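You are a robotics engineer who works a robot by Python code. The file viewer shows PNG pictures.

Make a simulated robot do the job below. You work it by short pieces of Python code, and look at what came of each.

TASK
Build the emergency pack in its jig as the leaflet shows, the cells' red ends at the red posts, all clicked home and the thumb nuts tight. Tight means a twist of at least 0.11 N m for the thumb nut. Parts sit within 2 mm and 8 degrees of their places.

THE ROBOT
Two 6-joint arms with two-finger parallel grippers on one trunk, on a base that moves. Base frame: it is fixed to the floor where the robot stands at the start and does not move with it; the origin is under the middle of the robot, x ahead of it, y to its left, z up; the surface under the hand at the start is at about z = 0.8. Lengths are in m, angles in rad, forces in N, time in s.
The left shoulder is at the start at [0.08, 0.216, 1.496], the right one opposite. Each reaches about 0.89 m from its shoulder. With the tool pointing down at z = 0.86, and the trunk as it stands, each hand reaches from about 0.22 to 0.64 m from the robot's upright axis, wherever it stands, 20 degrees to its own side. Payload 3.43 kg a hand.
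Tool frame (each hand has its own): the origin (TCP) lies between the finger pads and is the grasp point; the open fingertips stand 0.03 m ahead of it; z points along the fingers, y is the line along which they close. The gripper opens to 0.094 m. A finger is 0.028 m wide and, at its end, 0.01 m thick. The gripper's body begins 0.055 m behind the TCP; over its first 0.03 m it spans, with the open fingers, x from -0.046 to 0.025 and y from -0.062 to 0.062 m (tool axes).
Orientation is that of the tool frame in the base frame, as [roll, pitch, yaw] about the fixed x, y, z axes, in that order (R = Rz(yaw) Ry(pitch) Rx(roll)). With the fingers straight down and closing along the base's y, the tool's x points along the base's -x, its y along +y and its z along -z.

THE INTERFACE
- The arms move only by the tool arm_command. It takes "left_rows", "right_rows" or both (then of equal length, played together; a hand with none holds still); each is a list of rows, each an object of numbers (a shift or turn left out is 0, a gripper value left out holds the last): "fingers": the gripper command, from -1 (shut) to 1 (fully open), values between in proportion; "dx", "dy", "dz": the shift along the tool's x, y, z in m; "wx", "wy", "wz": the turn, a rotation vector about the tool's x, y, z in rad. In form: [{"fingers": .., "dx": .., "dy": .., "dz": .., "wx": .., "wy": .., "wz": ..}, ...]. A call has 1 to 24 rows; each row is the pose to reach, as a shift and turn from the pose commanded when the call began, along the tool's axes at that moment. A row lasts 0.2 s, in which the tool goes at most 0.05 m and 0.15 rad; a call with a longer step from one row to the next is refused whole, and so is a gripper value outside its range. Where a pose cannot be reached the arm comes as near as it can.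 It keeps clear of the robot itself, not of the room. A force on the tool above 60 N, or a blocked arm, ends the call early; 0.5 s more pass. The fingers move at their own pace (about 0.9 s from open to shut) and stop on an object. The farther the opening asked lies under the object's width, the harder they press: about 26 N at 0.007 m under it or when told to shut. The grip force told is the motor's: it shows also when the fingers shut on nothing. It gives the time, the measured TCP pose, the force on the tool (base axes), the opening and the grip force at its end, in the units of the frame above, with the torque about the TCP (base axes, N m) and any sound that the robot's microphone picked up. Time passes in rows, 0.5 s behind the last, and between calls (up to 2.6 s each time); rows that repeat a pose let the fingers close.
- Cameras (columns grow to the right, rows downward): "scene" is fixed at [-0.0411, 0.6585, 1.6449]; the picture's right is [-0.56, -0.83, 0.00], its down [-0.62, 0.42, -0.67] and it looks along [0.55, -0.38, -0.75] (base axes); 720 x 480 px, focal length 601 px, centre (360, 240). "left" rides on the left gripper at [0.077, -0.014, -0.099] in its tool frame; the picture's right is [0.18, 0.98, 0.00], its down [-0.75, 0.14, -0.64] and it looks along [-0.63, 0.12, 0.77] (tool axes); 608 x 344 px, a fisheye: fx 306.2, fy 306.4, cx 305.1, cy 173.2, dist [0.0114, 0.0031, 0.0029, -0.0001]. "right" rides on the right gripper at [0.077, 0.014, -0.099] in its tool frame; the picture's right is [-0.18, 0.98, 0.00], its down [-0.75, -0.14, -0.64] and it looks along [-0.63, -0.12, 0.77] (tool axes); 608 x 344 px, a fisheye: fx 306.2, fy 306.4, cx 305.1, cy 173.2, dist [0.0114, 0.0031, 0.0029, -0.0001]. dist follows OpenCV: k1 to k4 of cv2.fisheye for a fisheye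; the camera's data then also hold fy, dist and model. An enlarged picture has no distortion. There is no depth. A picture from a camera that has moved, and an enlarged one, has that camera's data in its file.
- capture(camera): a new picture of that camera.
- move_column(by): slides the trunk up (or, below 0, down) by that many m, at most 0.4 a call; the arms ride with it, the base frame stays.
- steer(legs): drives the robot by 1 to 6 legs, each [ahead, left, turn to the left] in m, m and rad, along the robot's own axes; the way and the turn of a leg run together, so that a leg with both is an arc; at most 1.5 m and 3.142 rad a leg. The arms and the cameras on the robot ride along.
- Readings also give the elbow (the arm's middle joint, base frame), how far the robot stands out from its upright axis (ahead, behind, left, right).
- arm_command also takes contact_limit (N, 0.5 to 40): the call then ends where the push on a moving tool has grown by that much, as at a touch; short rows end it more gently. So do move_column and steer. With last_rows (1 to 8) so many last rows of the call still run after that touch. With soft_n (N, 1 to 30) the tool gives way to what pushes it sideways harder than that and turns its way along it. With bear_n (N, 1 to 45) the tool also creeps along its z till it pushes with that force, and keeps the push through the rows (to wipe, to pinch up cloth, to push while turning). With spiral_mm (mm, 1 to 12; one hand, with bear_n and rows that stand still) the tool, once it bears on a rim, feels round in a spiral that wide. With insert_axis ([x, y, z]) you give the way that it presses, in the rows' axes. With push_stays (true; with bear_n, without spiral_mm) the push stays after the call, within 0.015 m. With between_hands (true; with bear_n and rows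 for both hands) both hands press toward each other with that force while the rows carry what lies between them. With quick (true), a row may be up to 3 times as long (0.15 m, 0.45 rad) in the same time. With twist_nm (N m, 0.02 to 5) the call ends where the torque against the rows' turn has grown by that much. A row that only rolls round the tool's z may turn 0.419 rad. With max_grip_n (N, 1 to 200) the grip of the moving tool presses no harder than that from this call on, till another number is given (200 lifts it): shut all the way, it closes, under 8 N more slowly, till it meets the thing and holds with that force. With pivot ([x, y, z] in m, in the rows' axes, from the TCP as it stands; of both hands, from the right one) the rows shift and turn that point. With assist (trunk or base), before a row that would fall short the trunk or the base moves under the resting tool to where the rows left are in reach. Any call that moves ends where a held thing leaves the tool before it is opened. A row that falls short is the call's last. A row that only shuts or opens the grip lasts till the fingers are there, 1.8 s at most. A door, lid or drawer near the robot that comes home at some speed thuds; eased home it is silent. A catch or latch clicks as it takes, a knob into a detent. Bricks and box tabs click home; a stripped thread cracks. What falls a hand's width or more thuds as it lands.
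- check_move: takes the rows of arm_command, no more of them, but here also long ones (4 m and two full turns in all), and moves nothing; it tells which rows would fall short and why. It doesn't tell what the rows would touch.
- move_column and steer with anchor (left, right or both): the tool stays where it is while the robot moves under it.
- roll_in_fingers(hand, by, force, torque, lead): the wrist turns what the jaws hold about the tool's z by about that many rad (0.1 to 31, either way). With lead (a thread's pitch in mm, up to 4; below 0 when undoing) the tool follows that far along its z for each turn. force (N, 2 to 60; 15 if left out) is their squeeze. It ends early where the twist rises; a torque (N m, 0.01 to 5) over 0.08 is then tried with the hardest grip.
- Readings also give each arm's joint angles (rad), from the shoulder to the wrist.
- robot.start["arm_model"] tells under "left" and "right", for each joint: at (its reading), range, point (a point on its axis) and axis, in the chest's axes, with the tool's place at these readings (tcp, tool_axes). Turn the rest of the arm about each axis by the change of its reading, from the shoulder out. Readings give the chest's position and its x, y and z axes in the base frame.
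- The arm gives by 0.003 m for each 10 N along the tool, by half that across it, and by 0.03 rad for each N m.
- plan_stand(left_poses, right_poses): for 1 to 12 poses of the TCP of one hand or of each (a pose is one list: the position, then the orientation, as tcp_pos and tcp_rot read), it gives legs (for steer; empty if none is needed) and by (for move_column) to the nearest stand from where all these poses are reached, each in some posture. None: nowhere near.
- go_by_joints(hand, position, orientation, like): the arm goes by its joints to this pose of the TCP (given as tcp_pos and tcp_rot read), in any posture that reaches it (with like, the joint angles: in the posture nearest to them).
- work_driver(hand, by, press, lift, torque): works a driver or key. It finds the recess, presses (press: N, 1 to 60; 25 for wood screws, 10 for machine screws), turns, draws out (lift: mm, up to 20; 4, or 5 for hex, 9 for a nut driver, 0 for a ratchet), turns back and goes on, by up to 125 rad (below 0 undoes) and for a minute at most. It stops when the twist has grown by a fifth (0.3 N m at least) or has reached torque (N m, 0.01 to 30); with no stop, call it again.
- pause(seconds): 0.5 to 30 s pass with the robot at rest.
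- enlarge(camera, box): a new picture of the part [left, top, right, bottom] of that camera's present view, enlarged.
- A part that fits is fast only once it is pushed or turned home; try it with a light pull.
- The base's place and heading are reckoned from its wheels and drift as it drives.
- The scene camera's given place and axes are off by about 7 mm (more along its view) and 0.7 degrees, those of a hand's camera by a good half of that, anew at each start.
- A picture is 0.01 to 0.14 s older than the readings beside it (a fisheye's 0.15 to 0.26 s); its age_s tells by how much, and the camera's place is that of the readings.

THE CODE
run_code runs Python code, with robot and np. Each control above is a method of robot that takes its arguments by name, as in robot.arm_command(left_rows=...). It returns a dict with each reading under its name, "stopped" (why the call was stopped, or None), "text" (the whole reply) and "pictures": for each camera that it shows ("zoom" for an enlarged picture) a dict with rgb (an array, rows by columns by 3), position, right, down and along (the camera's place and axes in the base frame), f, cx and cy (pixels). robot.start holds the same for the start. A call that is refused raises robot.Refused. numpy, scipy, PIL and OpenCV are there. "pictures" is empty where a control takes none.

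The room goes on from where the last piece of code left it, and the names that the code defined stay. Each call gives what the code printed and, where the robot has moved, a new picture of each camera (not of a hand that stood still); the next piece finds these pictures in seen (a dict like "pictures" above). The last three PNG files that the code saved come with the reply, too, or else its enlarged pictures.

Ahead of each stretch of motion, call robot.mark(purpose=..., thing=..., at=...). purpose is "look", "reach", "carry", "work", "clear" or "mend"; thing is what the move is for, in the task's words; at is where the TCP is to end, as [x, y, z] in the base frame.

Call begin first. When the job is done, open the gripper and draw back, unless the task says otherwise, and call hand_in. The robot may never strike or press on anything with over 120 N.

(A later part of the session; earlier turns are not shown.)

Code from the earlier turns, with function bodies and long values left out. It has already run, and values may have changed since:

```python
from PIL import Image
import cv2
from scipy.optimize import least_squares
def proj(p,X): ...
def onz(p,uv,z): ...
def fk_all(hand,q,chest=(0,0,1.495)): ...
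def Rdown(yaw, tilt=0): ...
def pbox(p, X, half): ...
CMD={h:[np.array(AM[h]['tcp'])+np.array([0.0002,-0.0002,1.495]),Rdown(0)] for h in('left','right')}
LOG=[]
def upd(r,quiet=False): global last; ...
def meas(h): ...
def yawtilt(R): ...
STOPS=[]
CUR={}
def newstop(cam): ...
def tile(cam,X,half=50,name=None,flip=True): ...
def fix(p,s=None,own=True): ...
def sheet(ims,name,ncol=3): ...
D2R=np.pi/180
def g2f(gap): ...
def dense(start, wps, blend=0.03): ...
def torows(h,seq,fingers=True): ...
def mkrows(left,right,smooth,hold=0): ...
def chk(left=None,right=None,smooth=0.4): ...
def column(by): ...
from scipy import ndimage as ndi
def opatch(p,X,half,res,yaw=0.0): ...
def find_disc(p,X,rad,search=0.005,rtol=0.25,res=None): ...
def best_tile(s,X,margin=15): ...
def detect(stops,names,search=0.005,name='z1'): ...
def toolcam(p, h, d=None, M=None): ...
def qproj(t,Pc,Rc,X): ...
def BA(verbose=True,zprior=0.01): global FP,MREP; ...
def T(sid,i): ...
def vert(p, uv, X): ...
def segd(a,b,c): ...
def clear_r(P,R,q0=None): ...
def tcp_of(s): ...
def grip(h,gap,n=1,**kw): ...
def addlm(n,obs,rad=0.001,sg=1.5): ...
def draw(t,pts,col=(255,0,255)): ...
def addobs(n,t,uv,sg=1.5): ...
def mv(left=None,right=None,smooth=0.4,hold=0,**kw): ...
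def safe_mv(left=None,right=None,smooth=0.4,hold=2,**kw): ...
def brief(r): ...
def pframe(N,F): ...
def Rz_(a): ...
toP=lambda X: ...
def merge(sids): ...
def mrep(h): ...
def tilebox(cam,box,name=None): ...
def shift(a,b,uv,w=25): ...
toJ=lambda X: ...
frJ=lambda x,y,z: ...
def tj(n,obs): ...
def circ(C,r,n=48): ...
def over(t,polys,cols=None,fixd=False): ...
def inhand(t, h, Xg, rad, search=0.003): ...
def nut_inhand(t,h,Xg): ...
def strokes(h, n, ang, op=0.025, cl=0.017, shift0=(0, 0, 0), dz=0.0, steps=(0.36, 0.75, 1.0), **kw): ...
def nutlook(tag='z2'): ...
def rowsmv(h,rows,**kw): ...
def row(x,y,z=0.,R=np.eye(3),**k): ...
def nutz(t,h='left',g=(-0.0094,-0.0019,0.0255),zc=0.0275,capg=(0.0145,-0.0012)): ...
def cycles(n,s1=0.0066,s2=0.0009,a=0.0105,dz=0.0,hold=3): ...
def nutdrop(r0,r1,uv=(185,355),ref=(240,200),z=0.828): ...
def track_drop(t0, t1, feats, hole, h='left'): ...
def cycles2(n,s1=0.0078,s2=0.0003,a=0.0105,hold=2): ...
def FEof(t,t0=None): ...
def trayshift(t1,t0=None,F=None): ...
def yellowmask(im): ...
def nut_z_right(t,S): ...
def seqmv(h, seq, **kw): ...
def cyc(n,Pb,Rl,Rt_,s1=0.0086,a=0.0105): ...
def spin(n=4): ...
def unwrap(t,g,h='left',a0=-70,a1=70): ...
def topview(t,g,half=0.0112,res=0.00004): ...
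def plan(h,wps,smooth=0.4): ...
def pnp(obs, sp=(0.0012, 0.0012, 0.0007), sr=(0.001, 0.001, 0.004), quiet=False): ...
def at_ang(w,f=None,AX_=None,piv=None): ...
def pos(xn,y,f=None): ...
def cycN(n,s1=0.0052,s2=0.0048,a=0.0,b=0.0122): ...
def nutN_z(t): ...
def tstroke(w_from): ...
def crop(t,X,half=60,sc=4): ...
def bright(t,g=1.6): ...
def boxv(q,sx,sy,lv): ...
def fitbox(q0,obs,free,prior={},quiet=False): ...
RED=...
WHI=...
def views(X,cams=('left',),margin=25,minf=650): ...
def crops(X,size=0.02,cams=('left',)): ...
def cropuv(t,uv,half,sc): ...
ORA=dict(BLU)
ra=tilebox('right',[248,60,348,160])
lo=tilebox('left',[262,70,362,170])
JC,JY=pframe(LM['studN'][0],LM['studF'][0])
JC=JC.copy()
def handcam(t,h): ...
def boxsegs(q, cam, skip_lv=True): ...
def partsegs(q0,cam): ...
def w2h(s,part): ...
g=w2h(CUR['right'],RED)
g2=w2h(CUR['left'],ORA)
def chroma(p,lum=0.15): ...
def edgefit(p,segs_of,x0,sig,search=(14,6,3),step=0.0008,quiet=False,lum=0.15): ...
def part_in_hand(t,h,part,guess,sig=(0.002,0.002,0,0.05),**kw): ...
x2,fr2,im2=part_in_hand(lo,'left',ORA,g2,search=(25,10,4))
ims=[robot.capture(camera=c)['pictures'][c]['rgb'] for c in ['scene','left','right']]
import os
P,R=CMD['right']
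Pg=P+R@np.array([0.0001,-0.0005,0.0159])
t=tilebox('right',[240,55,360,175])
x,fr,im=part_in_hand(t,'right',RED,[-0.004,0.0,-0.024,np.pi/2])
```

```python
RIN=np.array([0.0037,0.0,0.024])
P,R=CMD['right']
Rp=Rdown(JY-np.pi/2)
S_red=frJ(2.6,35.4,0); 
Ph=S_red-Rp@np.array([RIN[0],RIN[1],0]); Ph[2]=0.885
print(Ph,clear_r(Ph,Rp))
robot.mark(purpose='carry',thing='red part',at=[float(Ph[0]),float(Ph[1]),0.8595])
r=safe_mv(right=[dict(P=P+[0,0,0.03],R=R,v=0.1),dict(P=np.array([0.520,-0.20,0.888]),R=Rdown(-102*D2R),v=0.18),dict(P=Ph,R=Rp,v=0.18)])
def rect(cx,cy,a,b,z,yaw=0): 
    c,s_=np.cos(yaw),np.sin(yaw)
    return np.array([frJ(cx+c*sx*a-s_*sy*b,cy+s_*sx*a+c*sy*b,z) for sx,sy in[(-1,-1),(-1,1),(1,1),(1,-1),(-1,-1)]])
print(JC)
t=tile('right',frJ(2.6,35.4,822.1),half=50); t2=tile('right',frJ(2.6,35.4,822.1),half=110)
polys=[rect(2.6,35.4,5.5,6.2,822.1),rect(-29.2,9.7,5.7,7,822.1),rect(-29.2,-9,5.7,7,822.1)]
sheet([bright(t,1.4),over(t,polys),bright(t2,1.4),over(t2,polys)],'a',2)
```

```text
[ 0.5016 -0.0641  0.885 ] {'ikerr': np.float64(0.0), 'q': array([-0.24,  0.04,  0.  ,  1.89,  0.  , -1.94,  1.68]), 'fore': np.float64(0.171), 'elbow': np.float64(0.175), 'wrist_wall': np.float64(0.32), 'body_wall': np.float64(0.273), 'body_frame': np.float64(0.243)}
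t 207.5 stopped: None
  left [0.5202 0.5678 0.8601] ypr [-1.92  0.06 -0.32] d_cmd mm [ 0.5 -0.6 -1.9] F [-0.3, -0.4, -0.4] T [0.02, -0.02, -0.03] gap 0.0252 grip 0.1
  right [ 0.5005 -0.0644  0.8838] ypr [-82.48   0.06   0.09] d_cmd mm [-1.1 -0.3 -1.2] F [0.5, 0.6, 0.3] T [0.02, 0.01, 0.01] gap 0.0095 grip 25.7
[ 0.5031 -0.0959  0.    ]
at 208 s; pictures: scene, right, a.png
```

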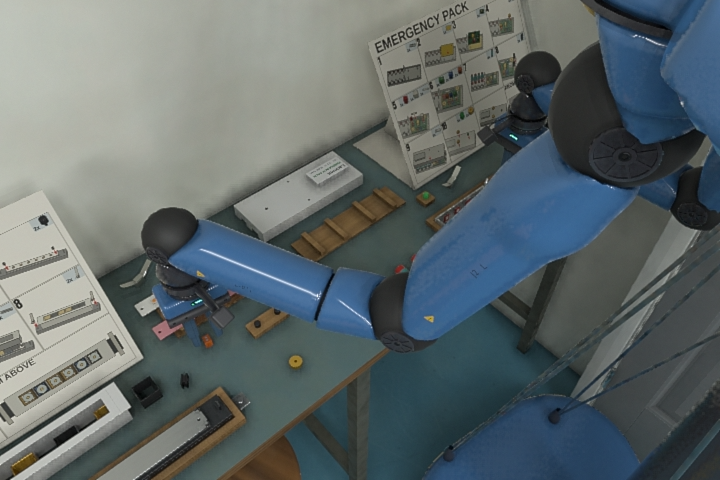

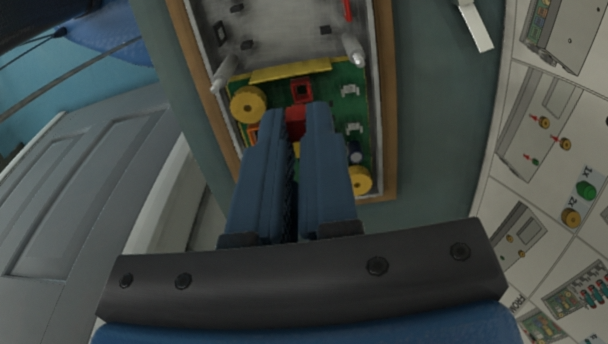

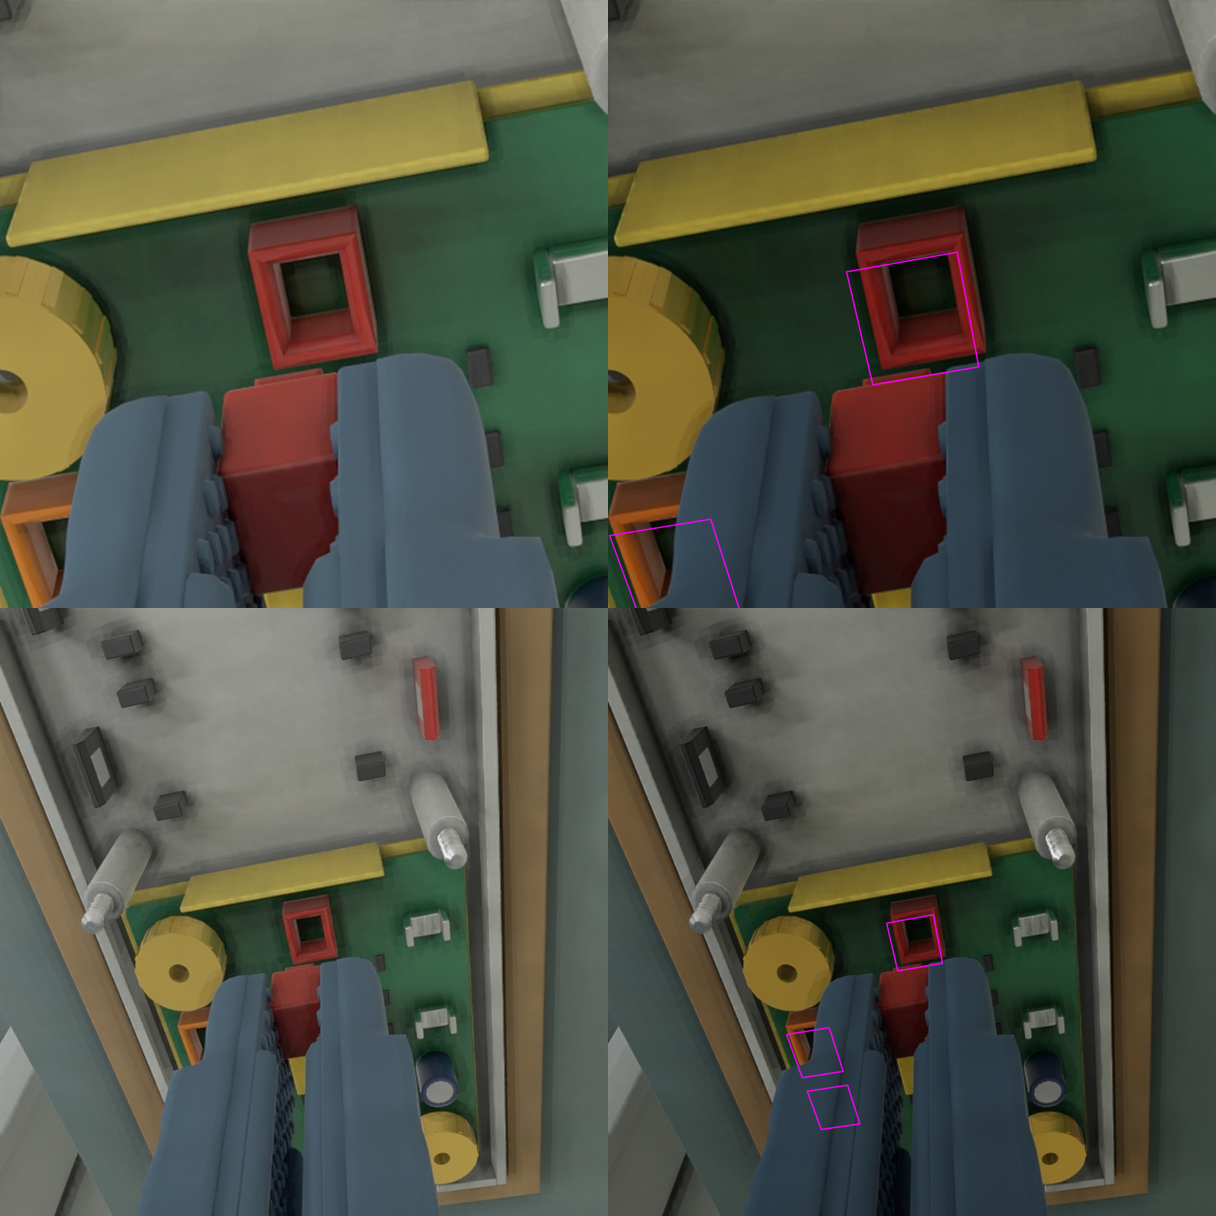

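```python
s=CUR['right']; T_red=t
Pt,Rt=tcp_of(s); print(Pt,yawtilt(Rt))
def sock_in_hand(t,h,a,b,guess,sig=(0.003,0.003,0,0.05),skip=(),**kw):
    p=handcam(t,h)
    def segs(x):
        C=[np.array([x[0],x[1],x[2]])+Rz_(x[3])@np.array([sx*a,sy*b,0]) for sx,sy in[(-1,-1),(-1,1),(1,1),(1,-1)]]
        return [(C[i],C[(i+1)%4]) for i in range(4) if i not in skip]
    return edgefit(p,segs,guess,sig,**kw)
hc=handcam(t,'right')
zz=0.8221-Pt[2]
C=np.array([onz(hc,uv,zz) for uv in [(248,251),(360,232),(378,352),(274,368)]]); print(np.round(C*1000,2), C.mean(0)*1000)
print([np.linalg.norm(C[i]-C[(i+1)%4])*1000 for i in range(4)])
x,fr,im=sock_in_hand(t,'right',0.0055,0.0062,[C.mean(0)[0],C.mean(0)[1],zz,np.pi/2],search=(4,3))
x2,fr,im2=part_in_hand(t,'right',RED,[-0.0037,0.0,-0.024,np.pi/2],sig=(0.002,0.002,0.001,0.05),search=(5,3))
FC={}
FC['r1a']=tile('right',frJ(29.5,32,821),half=28); FC['r1b']=tile('right',frJ(29.5,5,821),half=28); FC['r1c']=tile('right',frJ(29.5,18,821),half=45)
CH={}
CH['r1n']=tile('right',frJ(-28,85,812),half=45); CH['r1f']=tile('right',frJ(28,85,812),half=45)
sheet([im,im2,bright(FC['r1a'],1.3),bright(FC['r1b'],1.3)],'a',2)
sheet([bright(CH['r1n'],1.3),bright(CH['r1f'],1.3)],'b',2)
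```

```text
[ 0.5011 -0.0641  0.884 ] [-82.5022   0.0466   0.1438]
[[-11.56  -3.77 -61.9 ]
 [-11.47   7.23 -61.9 ]
 [  1.26   6.87 -61.9 ]
 [  1.09  -3.82 -61.9 ]] [ -5.1721   1.6297 -61.899 ]
[np.float64(11.000548874546945), np.float64(12.735360460998498), np.float64(10.686008460491504), np.float64(12.646088326085575)]
fit [ -5.39   1.42 -61.9 ] [90.04] inliers 0.77
fit [ -3.74  -0.12 -23.89] [92.02] inliers 0.68
at 208 s; pictures: a.png, b.png
```

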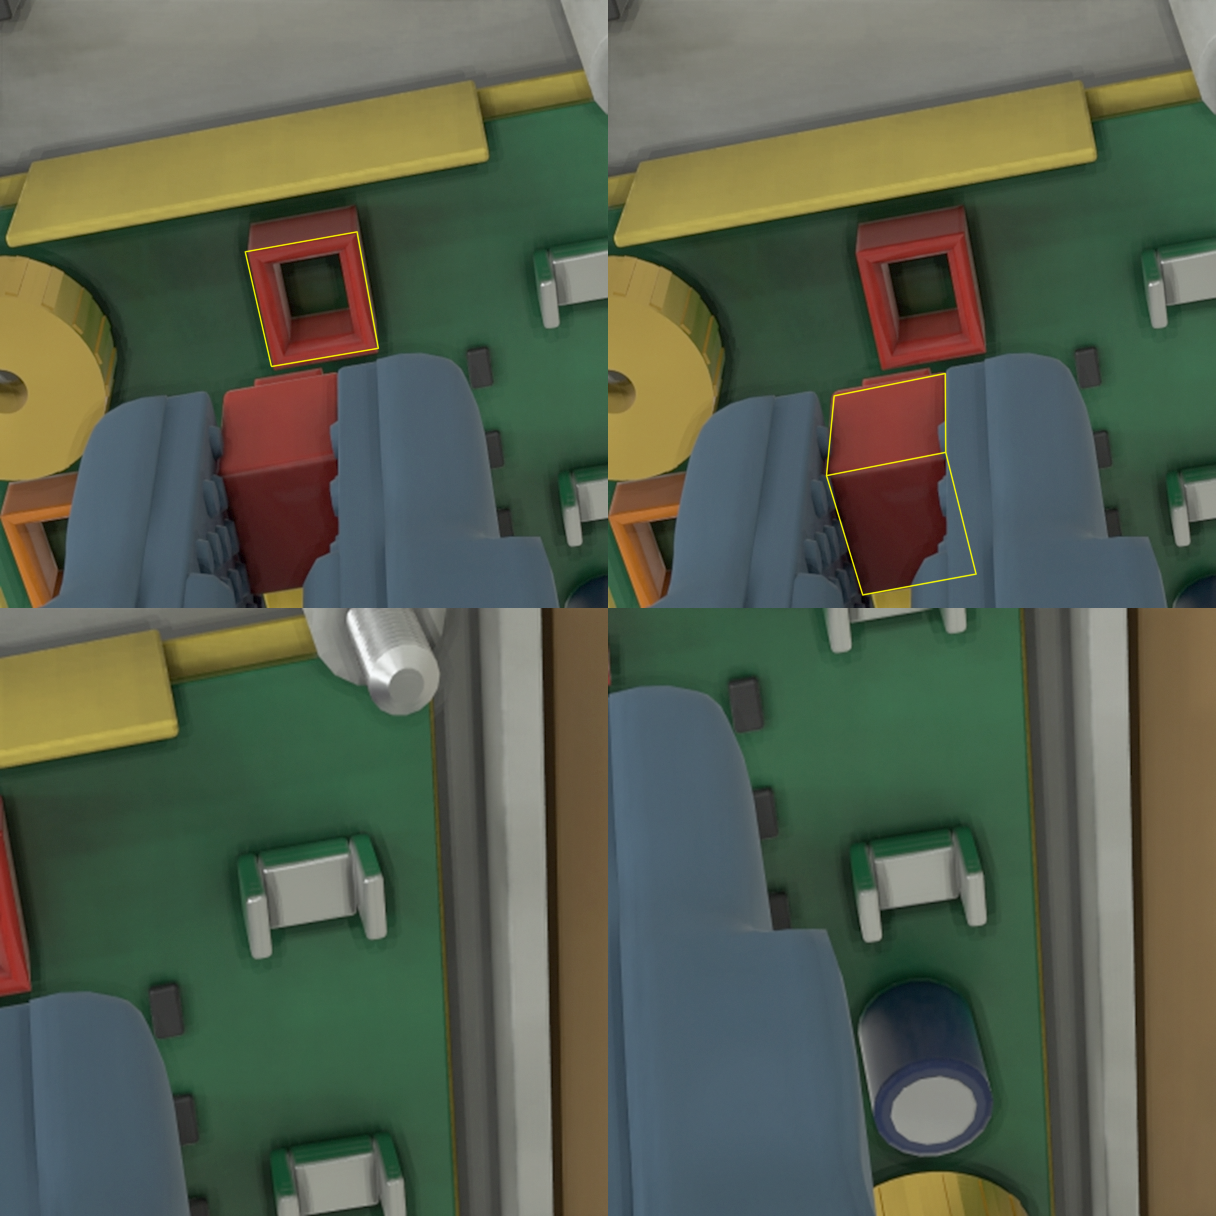

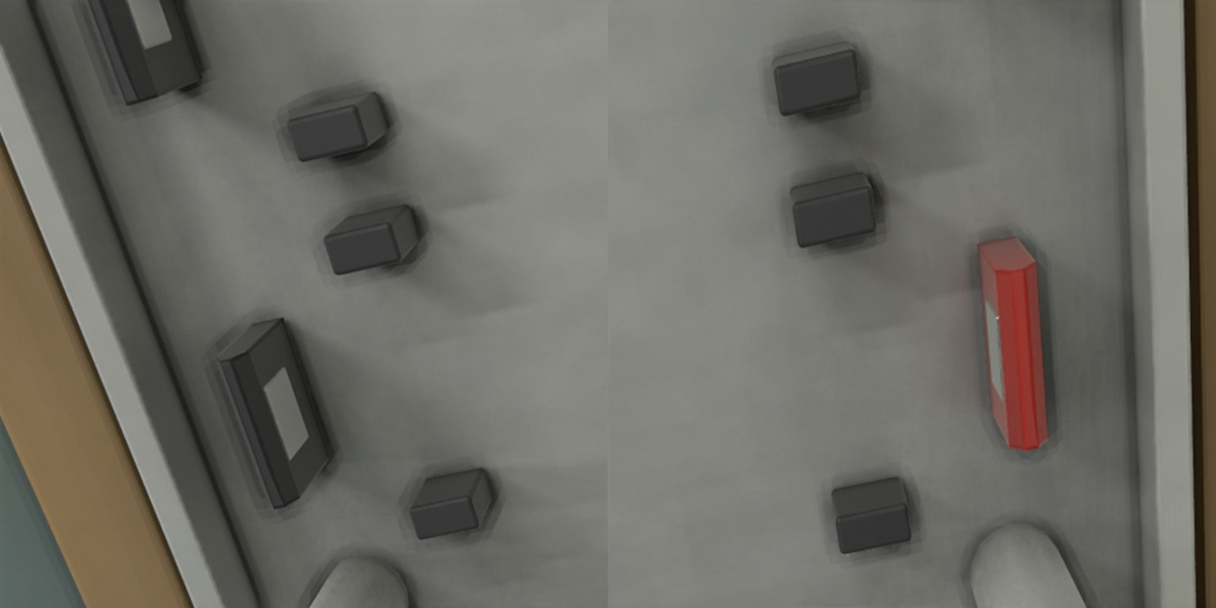

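```python
P,R=CMD['right']
P1=P+R@np.array([0.0015,0.0016,0.016])
r=safe_mv(right=[dict(P=P1,R=R,v=0.04)])
t=tilebox('right',[255,65,345,155])
Pt,Rt=tcp_of(CUR['right']); print(Pt)
zz=0.8221-Pt[2]
x,fr,im=sock_in_hand(t,'right',0.0055,0.0062,[-0.00375,0,zz,np.pi/2],search=(8,4,3),skip=(3,))
sheet([bright(t,1.5),im],'a',2)
```

```text
t 208.8 stopped: None
  left [0.5203 0.5679 0.86  ] ypr [-1.92  0.06 -0.32] d_cmd mm [ 0.6 -0.5 -2. ] F [0.5, -0.2, 0.1] T [-0.01, -0.01, 0.0] gap 0.0252 grip 0.1
  right [ 0.503  -0.0628  0.868 ] ypr [-82.54   0.06   0.09] d_cmd mm [ 0.  -0.4 -1. ] F [0.1, 0.2, 1.0] T [0.02, -0.01, -0.03] gap 0.0095 grip 26.0
[ 0.5041 -0.063   0.8675]
fit [ -3.21  -0.23 -45.43] [90.57] inliers 0.40
at 209 s; pictures: scene, right, a.png
```

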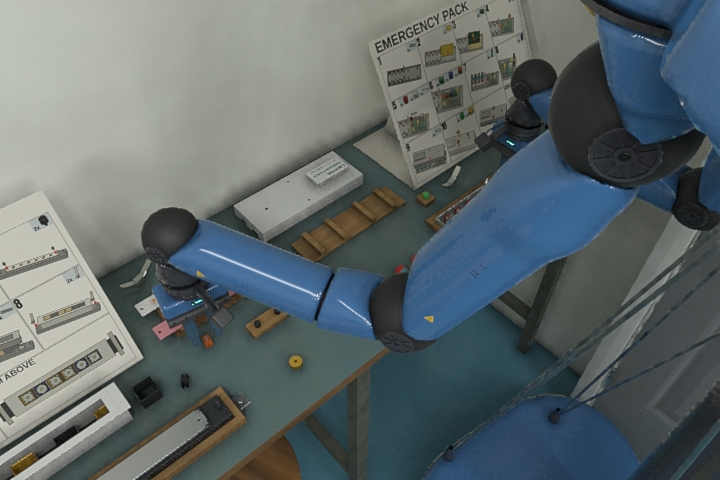

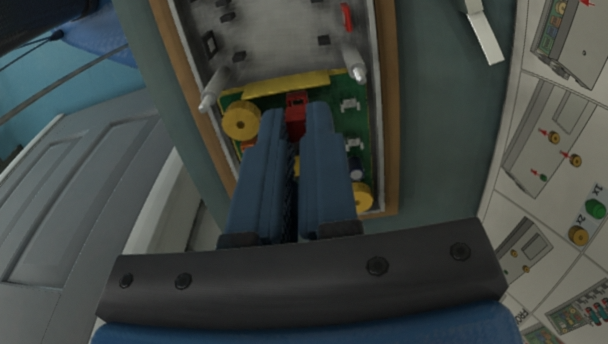

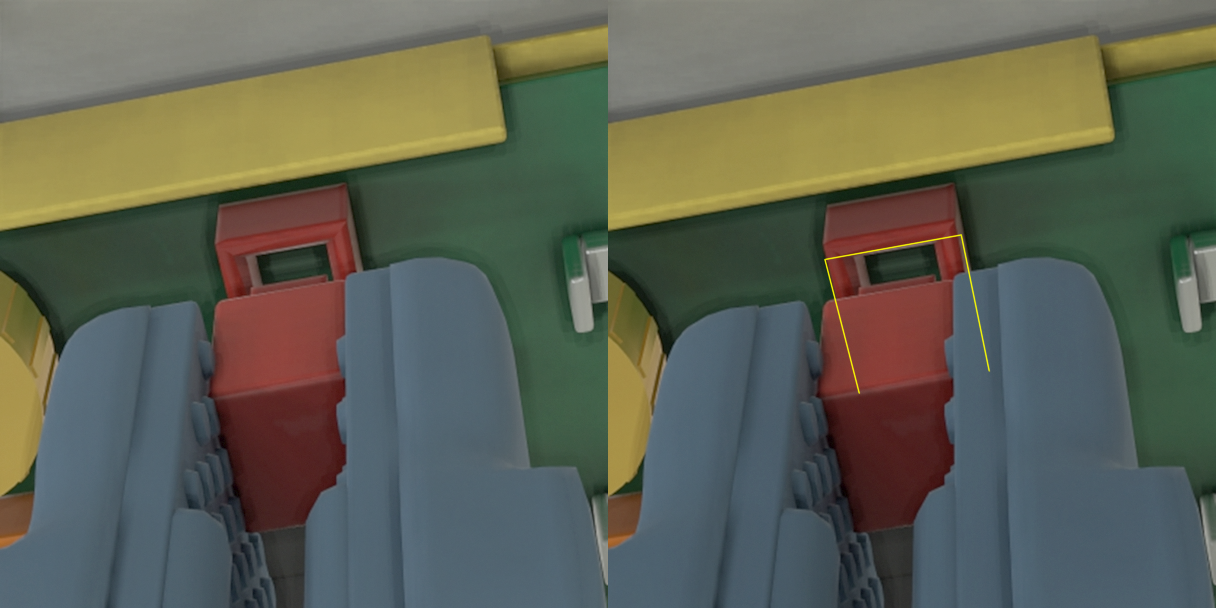

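```python
hc=handcam(t,'right')
for z in (zz,zz-0.0007,zz+0.0007):
    C=np.array([onz(hc,uv,z) for uv in [(217,240),(351,216)]]); print(np.round(C*1000,2), C.mean(0)*1000+[6.25,0,0])
print('plug front edge',[np.round(onz(hc,uv,-0.0427)*1000,2) for uv in [(252,289),(327,275)]])
print('body front edge',[np.round(onz(hc,uv,-0.0374)*1000,2) for uv in [(216,303),(343,280)]])
print('hole front edge',[np.round(onz(hc,uv,zz-0.001)*1000,2) for uv in [(247,254),(328,240)]])
```

```text
[[-10.94  -5.38 -45.43]
 [-11.02   5.35 -45.43]] [ -4.7327  -0.0159 -45.4266]
[[-10.61  -5.49 -46.13]
 [-10.69   5.3  -46.13]] [ -4.3995  -0.0986 -46.1266]
[[-11.28  -5.27 -44.73]
 [-11.36   5.41 -44.73]] [ -5.0659   0.0668 -44.7266]
plug front edge [array([ -7.67,  -3.18, -42.7 ]), array([ -7.78,   2.84, -42.7 ])]
body front edge [array([ -9.72,  -5.35, -37.4 ]), array([ -9.85,   4.48, -37.4 ])]
hole front edge [array([ -8.85,  -3.46, -46.43]), array([ -8.87,   3.12, -46.43])]
at 209 s; pictures: none, as the robot has not moved
```

```python
robot.mark(purpose='work',thing='red part',at=[0.503,-0.062,0.8595])
rows=[row(0.0008,0,0.0015),row(0.0008,0,0.004),row(0.0008,0,0.006),row(0.0008,0,0.008),row(0.0008,0,0.010),row(0.0008,0,0.012),row(0.0008,0,0.013)]
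r=rowsmv('right',rows,contact_limit=15)
newstop('right'); t=tilebox('right',[255,65,345,155]); sheet([bright(t,1.5)],'a',2)
```

```text
t 210.8 stopped: stopped in row 7 (right hand): the force on the tool changed by as much as was asked; the commanded pose now lies on the row's line, as far along as the tool got
  left [0.5203 0.5679 0.86  ] ypr [-1.92  0.06 -0.32] d_cmd mm [ 0.6 -0.5 -2. ] F [-0.3, -0.4, 0.0] T [0.0, 0.0, 0.04] gap 0.0252 grip 0.1
  right [ 0.5023 -0.0612  0.8648] ypr [-82.54   0.06   0.09] d_cmd mm [0. 0. 0.] F [0.6, -0.3, 3.1] T [0.04, -0.01, -0.04] gap 0.0095 grip 25.9
at 211 s; pictures: scene, right, a.png
```

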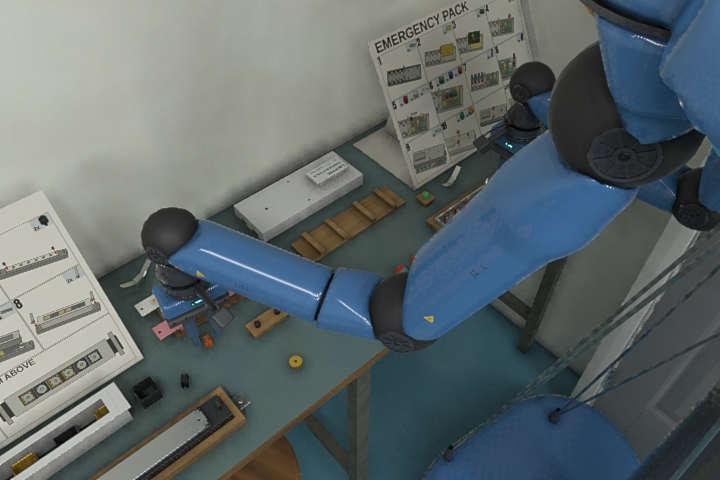

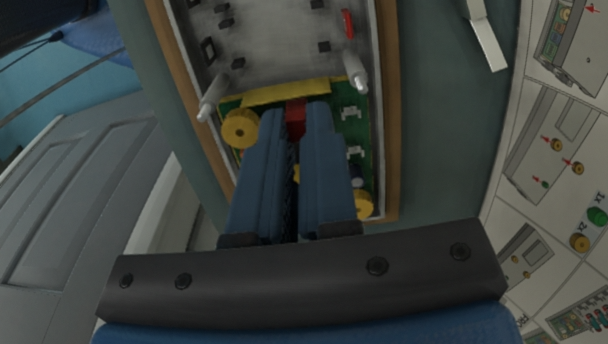

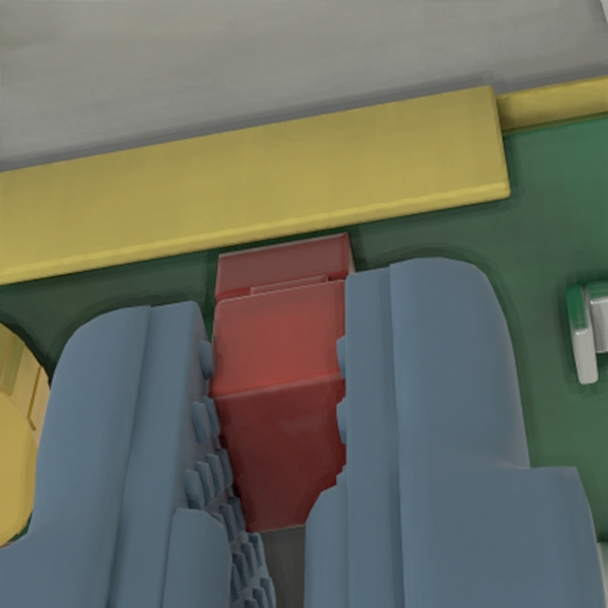

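```python
hc=handcam(t,'right')
t3=t
print('sock top front',[np.round(onz(hc,uv,-0.0427)*1000,2) for uv in [(217,296),(352,272)]])
print('sock bottom front',[np.round(onz(hc,uv,-0.0495)*1000,2) for uv in [(219,256),(347,233)]])
t2=STOPS[-2]['tiles'][0]; h2=handcam(t2,'right')
print('before: sock bottom front',[np.round(onz(h2,uv,-0.0454-0.0068)*1000,2) for uv in [(219,208),(346,184)]])
for s in STOPS[-3:]: print(s['t'],s['P'],tcp_of(s)[0],s['cmd'][0], np.round(s['q'],4))
# image shift of static things and of tray things between last two stops
a=cv2.cvtColor(STOPS[-2]['raw']['rgb'],cv2.COLOR_RGB2GRAY); b=cv2.cvtColor(STOPS[-1]['raw']['rgb'],cv2.COLOR_RGB2GRAY)
pts=cv2.goodFeaturesToTrack(a,300,0.01,5); p2,st,er=cv2.calcOpticalFlowPyrLK(a,b,pts,None,winSize=(13,13),maxLevel=2)
im=cv2.resize(STOPS[-2]['raw']['rgb'],None,fx=2,fy=2)
for u,v,o in zip(pts[:,0],p2[:,0],st[:,0]):
    if o: cv2.line(im,tuple((u*2).astype(int)),tuple((u*2+(v-u)*4).astype(int)),(255,0,255),1); cv2.circle(im,tuple((u*2).astype(int)),2,(0,255,255),-1)
Image.fromarray(im).save('a.png')
tt=tilebox('right',[265,80,325,125]); sheet([bright(tt,1.8)],'b',1)
print(LOG[-1]['text'])
```

```text
sock top front [array([ -7.57,  -6.02, -42.7 ]), array([ -7.68,   4.81, -42.7 ])]
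sock bottom front [array([ -7.59,  -6.17, -49.5 ]), array([ -7.69,   4.44, -49.5 ])]
before: sock bottom front [array([-10.45,  -5.65, -52.2 ]), array([-10.61,   4.9 , -52.2 ])]
207.5 [ 0.5005 -0.0644  0.8838] [ 0.5011 -0.0641  0.884 ] [ 0.5016 -0.0641  0.885 ] [-0.236  0.037  0.     1.897  0.002 -1.932  1.677]
208.8 [ 0.503  -0.0628  0.868 ] [ 0.5041 -0.063   0.8675] [ 0.503  -0.0624  0.869 ] [-0.237  0.035  0.     1.854  0.002 -1.887  1.681]
210.8 [ 0.5023 -0.0612  0.8648] [ 0.5029 -0.0595  0.8638] [ 0.5023 -0.0612  0.8648] [-0.243  0.033  0.     1.841  0.002 -1.873  1.686]
t: 210.8
left_tcp_pos: [0.5203, 0.5679, 0.86]
left_tcp_rot: [-3.136, -0.001, 3.108]
left_force: [-0.3, -0.4, 0.0]
left_torque: [0.0, 0.0, 0.04]
left_finger_gap: 0.0252
left_gripper_force: 0.1
left_joint angles: [0.656, 0.323, 0.0, 1.445, 0.002, -1.772, -0.691]
left_elbow: [0.2688, 0.3735, 1.0394]
right_tcp_pos: [0.5023, -0.0612, 0.8648]
right_tcp_rot: [3.14, -0.001, 1.701]
right_force: [0.6, -0.3, 3.1]
right_torque: [0.04, -0.01, -0.04]
right_finger_gap: 0.0095
right_gripper_force: 25.9
right_joint angles: [-0.243, 0.033, 0.0, 1.841, 0.002, -1.873, 1.686]
right_elbow: [0.1989, -0.137, 1.0112]
right joints allow a turn about the tool's z of: [1.222, -4.538]
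trunk travel left (down, up): [-0.703, 0.137]
robot x, y, heading: [0.0708, 0.0615, -0.0]
stands out: [0.505, 0.381, 0.555, 0.368]
chest position: [0.0703, 0.0666, 1.3714]
chest axes: [[1.0, 0.0017, -0.0001], [-0.0017, 1.0, -0.0001], [0.0001, 0.0001, 1.0]]
stops so far: 1
stopped in row 7 (right hand): the force on the tool changed by as much as was asked; the commanded pose now lies on the row's line, as far along as the tool got
at 211 s; pictures: a.png, b.png
```

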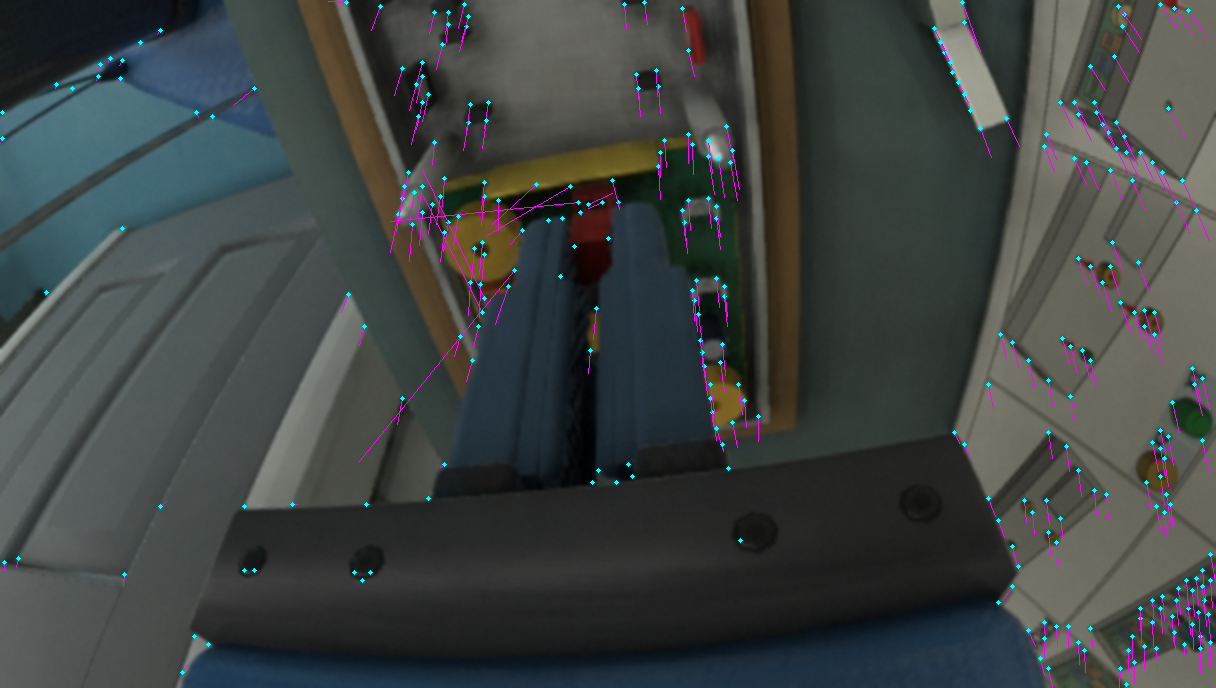

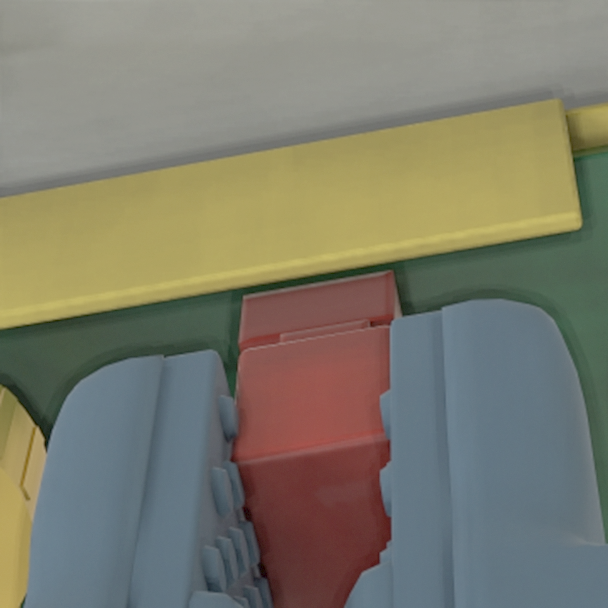

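```python
for l in LOG[-6:]:
    print(l['t'],l.get('chest position'),l.get('robot x, y, heading'),l['right_tcp_pos'],l['right_joint angles'],l['left_tcp_pos'],l['right_elbow'], l['chest axes'][0])
for l in LOG[-4:]:
    o=fk_all('right',np.array(l['right_joint angles']),np.array(l['chest position'])); print(np.round(o[0],4))
print(robot.start['arm_model']['right'])
```

```text
203.2 [0.0703, 0.0665, 1.3716] [0.0707, 0.0615, -0.0] [0.5262, -0.2565, 0.8578] [0.278, 0.106, 0.0, 1.735, -0.003, -1.84, 1.669] [0.5203, 0.5679, 0.86] [0.2231, -0.1703, 1.0157] [1.0, 0.0018, -0.0002]
204.4 [0.0702, 0.0665, 1.3716] [0.0707, 0.0615, -0.0] [0.5268, -0.2558, 0.842] [0.276, 0.101, 0.0, 1.689, -0.003, -1.789, 1.669] [0.5203, 0.5679, 0.8601] [0.2209, -0.1707, 1.0148] [1.0, 0.0018, -0.0001]
205.2 [0.0703, 0.0665, 1.3716] [0.0707, 0.0615, -0.0] [0.5271, -0.2558, 0.8417] [0.276, 0.101, 0.0, 1.688, -0.003, -1.789, 1.669] [0.5203, 0.5679, 0.86] [0.2209, -0.1707, 1.0148] [1.0, 0.0018, -0.0002]
207.5 [0.0701, 0.0664, 1.3716] [0.0707, 0.0615, -0.0] [0.5005, -0.0644, 0.8838] [-0.236, 0.037, 0.0, 1.897, 0.002, -1.932, 1.677] [0.5202, 0.5678, 0.8601] [0.1976, -0.1388, 1.0104] [1.0, 0.0017, -0.0001]
208.8 [0.0702, 0.0665, 1.3716] [0.0707, 0.0615, -0.0] [0.503, -0.0628, 0.868] [-0.237, 0.035, 0.0, 1.854, 0.002, -1.887, 1.681] [0.5203, 0.5679, 0.86] [0.1976, -0.1388, 1.0104] [1.0, 0.0018, -0.0002]
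210.8 [0.0703, 0.0666, 1.3714] [0.0708, 0.0615, -0.0] [0.5023, -0.0612, 0.8648] [-0.243, 0.033, 0.0, 1.841, 0.002, -1.873, 1.686] [0.5203, 0.5679, 0.86] [0.1989, -0.137, 1.0112] [1.0, 0.0017, -0.0001]
[ 0.5266 -0.2565  0.8427]
[ 0.5006 -0.0646  0.8843]
[ 0.503  -0.0635  0.8702]
[ 0.5026 -0.0613  0.8652]
{'at': [-0.36984, 0.46967, 0.0, 1.54217, 0.0, -2.00992, 0.36984], 'range': [[-1.8675, 1.8675], [-1.15192, 2.16421], [0.0, 0.0], [0.03491, 2.56563], [-2.86234, 2.86234], [-2.00713, 2.00713], [-3.00197, 3.00197]], 'point': [[0.0796, -0.2158, 0.1021], [0.0797, -0.2158, 0.0002], [0.1256, -0.198, -0.0967], [0.2635, -0.1445, -0.3062], [0.3639, -0.1056, -0.2963], [0.5459, -0.035, -0.204], [0.5461, -0.035, -0.274]], 'axis': [[0.0002, 0.0001, -1.0], [0.3614, -0.9324, 0.0], [0.0, 0.0, 0.0], [0.3614, -0.9324, 0.0], [0.8431, 0.3268, 0.4271], [0.3614, -0.9324, 0.0], [0.002, 0.0007, -1.0]], 'slides': [False, False, False, False, False, False, False], 'tcp': [0.5463, -0.0349, -0.409], 'tool_axes': [[-1.0, 0.0, -0.002], [0.0, 1.0, 0.0007], [0.002, 0.0007, -1.0]]}
at 211 s; pictures: none, as the robot has not moved
```

```python
robot.mark(purpose='mend',thing='red part',at=[0.5022,-0.0637,0.861])
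rows=[row(-0.0026*k/5,-0.0004*k/5,0) for k in range(1,6)]+[row(-0.0026,-0.0004,0)]*3
r=rowsmv('right',rows,bear_n=4)
CMD['right']=[np.array(r['right_tcp_pos']),CMD['right'][1]]
print(r['right_joint angles'])
newstop('right'); t=tilebox('right',[255,65,345,155]); sheet([bright(t,1.5)],'a',2)
```

```text
t 212.7 stopped: None
  left [0.5204 0.5679 0.8601] ypr [-1.92  0.06 -0.32] d_cmd mm [ 0.7 -0.5 -1.9] F [-0.4, -0.1, 0.1] T [-0.01, -0.04, -0.03] gap 0.0252 grip 0.1
  right [ 0.5026 -0.0654  0.8585] ypr [-82.54   0.06   0.09] d_cmd mm [ 0.4 -1.6 -6.3] F [0.4, 0.0, -1.4] T [-0.06, 0.05, 0.03] gap 0.0095 grip 26.2
   | heard: snap
   mean force, tool axes [-0.02  0.19  0.22]
[-0.236, 0.026, 0.0, 1.831, 0.002, -1.855, 1.679]
at 213 s; pictures: scene, right, a.png
```

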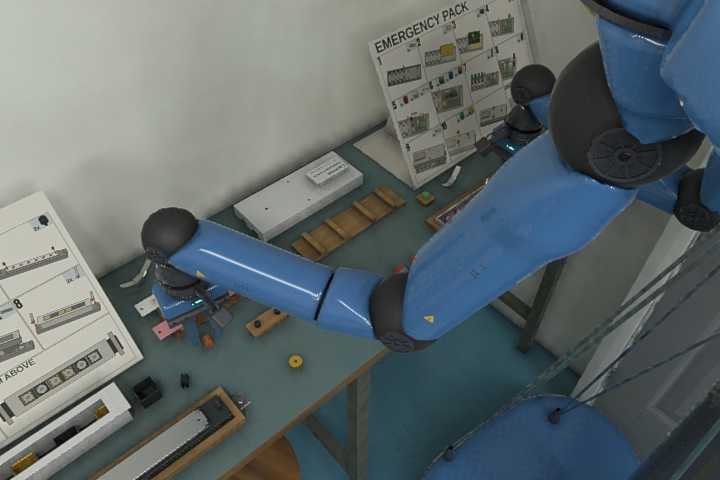

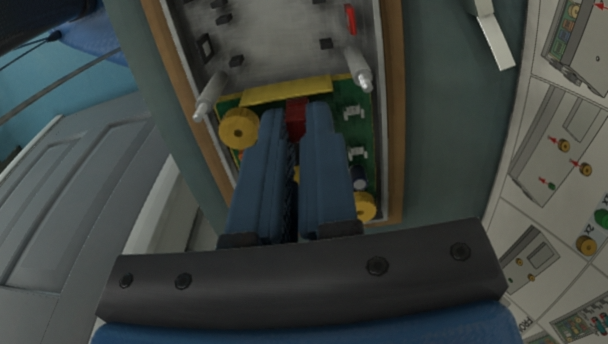

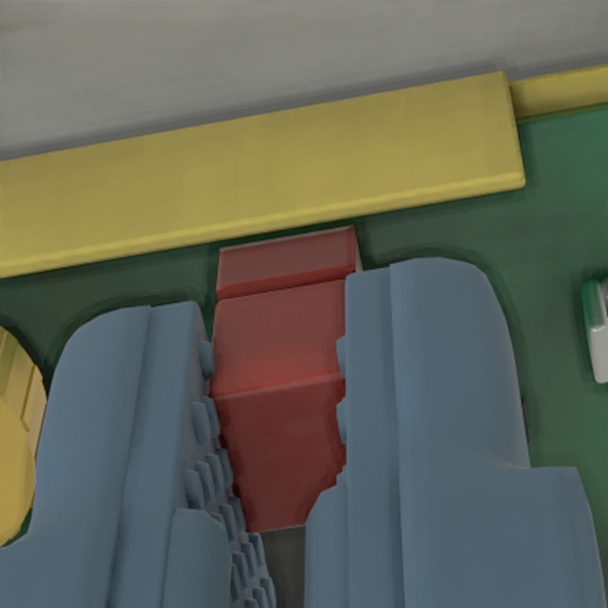

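```python
Rw=Rdown(WHI['yaw']-np.pi/2,10*D2R)
Wt=np.array([WHI['x'],WHI['y'],0.8183])
Pw=Wt-Rw@np.array([0,0,0.024]); Ph=Wt-Rw@np.array([0,0,0.041])
print(clear_r(Pw,Rw)); print(clear_r(Ph,Rw))
P,R=CMD['right']
robot.mark(purpose='clear',thing='red part',at=[float(P[0]),float(P[1]),0.88])
r=grip('right',0.018)
robot.mark(purpose='reach',thing='white relay',at=[float(v) for v in Pw])
r=safe_mv(right=[dict(P=P+[0,0,0.018],R=R,v=0.08),dict(P=np.array([0.515,-0.17,0.882]),R=Rdown(-75*D2R,4*D2R),v=0.2,gap=0.031),dict(P=Ph+[0,0.012,0.012],R=Rw,v=0.2),dict(P=Ph,R=Rw,v=0.08)])
t=tile('right',Wt,half=50)
def part_w(t,part,lum=0.5,search=(14,6,3),sig=(0.002,0.002,0,0.05),**kw):
    p=fix(t); return edgefit(p,partsegs(part,p['position']),[part['x'],part['y'],part['zt'],part['yaw']],sig,search=search,lum=lum,**kw)
WHI['zt']=0.8183; WHI['zb']=0.8048
x,fr,im=part_w(t,WHI)
Pt,Rt=tcp_of(CUR['right']); print('in tool',Rt.T@(x[:3]-Pt)*1000, 'yaw rel',x[3]/D2R-yawtilt(Rt)[0], yawtilt(Rt))
sheet([bright(t,1.3),im],'a',2)
```

```text
{'ikerr': np.float64(0.0), 'q': array([ 0.34,  0.09,  0.  ,  1.69, -0.12, -1.65,  0.76]), 'fore': np.float64(0.095), 'elbow': np.float64(0.136), 'wrist_wall': np.float64(0.104), 'body_wall': np.float64(0.016), 'body_frame': np.float64(0.181)}
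{'ikerr': np.float64(0.0), 'q': array([ 0.34,  0.09,  0.  ,  1.74, -0.12, -1.71,  0.75]), 'fore': np.float64(0.096), 'elbow': np.float64(0.136), 'wrist_wall': np.float64(0.107), 'body_wall': np.float64(0.019), 'body_frame': np.float64(0.18)}
t 213.5 stopped: None
  left [0.5203 0.5679 0.8601] ypr [-1.92  0.06 -0.32] d_cmd mm [ 0.6 -0.5 -1.9] F [-0.6, -0.7, -0.2] T [0.01, -0.02, 0.0] gap 0.0252 grip 0.1
  right [ 0.5025 -0.0653  0.8583] ypr [-82.54  -0.06   0.03] d_cmd mm [-0.1  0.1 -0.2] F [-0.1, 0.8, 1.0] T [-0.02, 0.03, 0.03] gap 0.0179 grip 0.1
t 216.1 stopped: None
  left [0.5203 0.5679 0.8601] ypr [-1.92  0.06 -0.32] d_cmd mm [ 0.6 -0.5 -1.9] F [0.6, -0.2, 0.5] T [-0.01, 0.04, -0.02] gap 0.0252 grip 0.1
  right [ 0.5291 -0.3057  0.8592] ypr [-64.03 -10.08  -0.09] d_cmd mm [-1.4  3.   0.5] F [0.6, 0.4, -0.2] T [-0.01, 0.0, -0.02] gap 0.0315 grip 0.0
fit [ 533.79 -313.37  818.3 ] [25.86] inliers 0.80
in tool [-0.5693 -0.6147 41.9937] yaw rel 89.94035916130298 [-64.078  -10.1375  -0.0902]
at 216 s; pictures: scene, right, a.png
```

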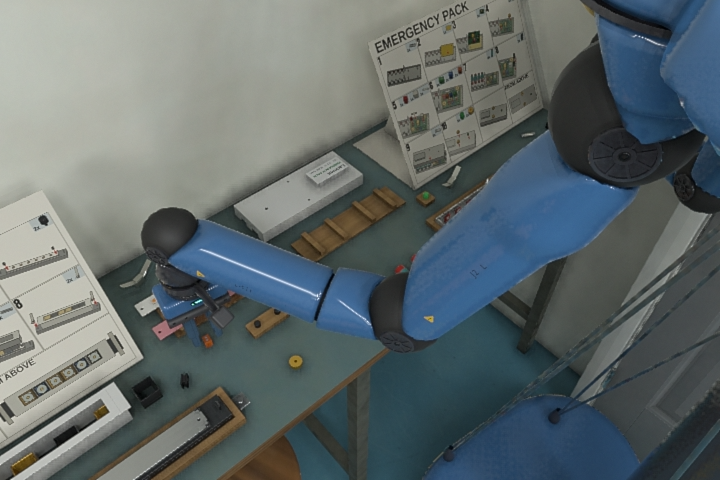

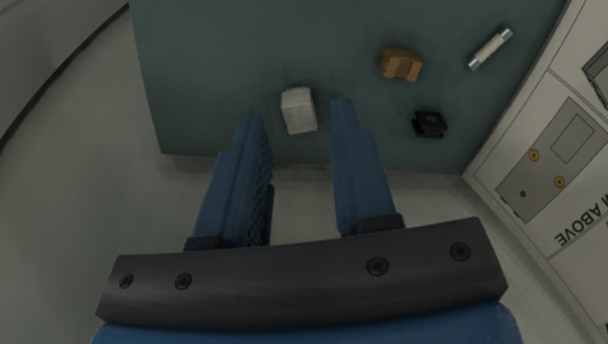

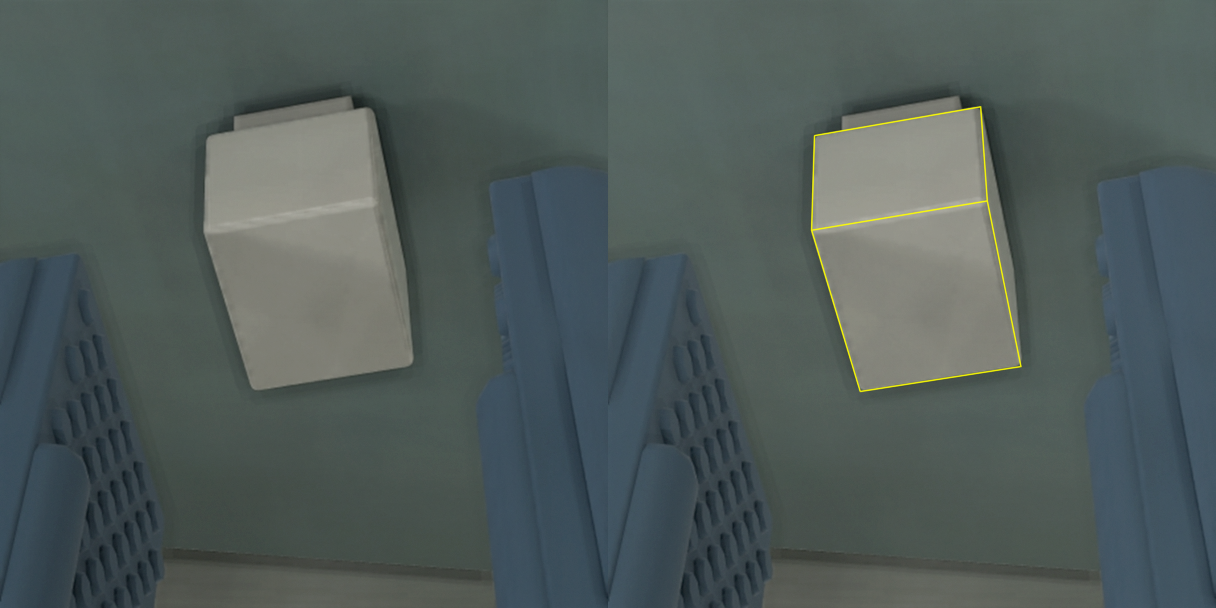

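```python
GR={}
GR['w']=tilebox('right',[404,99,454,149]); FU={}; FU['w']=tilebox('right',[455,14,525,84])
P,R=CMD['right']
r=mv(right=[dict(P=P+R@np.array([0.0003,-0.0006,0.018]),R=R,v=0.05)],hold=1)
r=grip('right',0)
s=newstop('right')
t=tilebox('right',[240,55,360,175]); 
Pt,Rt=tcp_of(s)
W2=dict(WHI); W2.update(x=x[0],y=x[1],yaw=x[3])
x,fr,im=part_w(t,W2); print('in tool',Rt.T@(x[:3]-Pt)*1000, 'yaw rel',x[3]/D2R-yawtilt(Rt)[0], yawtilt(Rt))
sheet([bright(t,1.4),im,bright(GR['w'],2.2),bright(FU['w'],1.3)],'a',2)
```

```text
t 217.1 stopped: None
  left [0.5203 0.5679 0.86  ] ypr [-1.92  0.06 -0.32] d_cmd mm [ 0.6 -0.5 -2. ] F [-0.2, -0.2, -0.1] T [0.0, 0.0, 0.0] gap 0.0252 grip 0.1
  right [ 0.5312 -0.3097  0.8411] ypr [-64.03 -10.08  -0.09] d_cmd mm [-0.   1.9  0.2] F [-0.1, 0.1, -0.7] T [0.01, 0.0, 0.03] gap 0.0315 grip 0.1
t 217.9 stopped: None
  left [0.5203 0.5679 0.86  ] ypr [-1.92  0.06 -0.32] d_cmd mm [ 0.6 -0.5 -2. ] F [0.6, -0.3, -0.4] T [0.04, 0.02, -0.04] gap 0.0252 grip 0.1
  right [ 0.5307 -0.3099  0.8413] ypr [-63.8  -10.08  -0.03] d_cmd mm [-0.5  1.7  0.4] F [0.1, -0.3, 0.6] T [0.0, 0.02, 0.0] gap 0.0139 grip 26.4
fit [ 533.42 -314.33  818.3 ] [26.65] inliers 0.52
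in tool [-0.7214 -0.0125 24.5763] yaw rel 90.38223950786468 [-63.7352 -10.13    -0.2526]
at 218 s; pictures: scene, right, a.png
```

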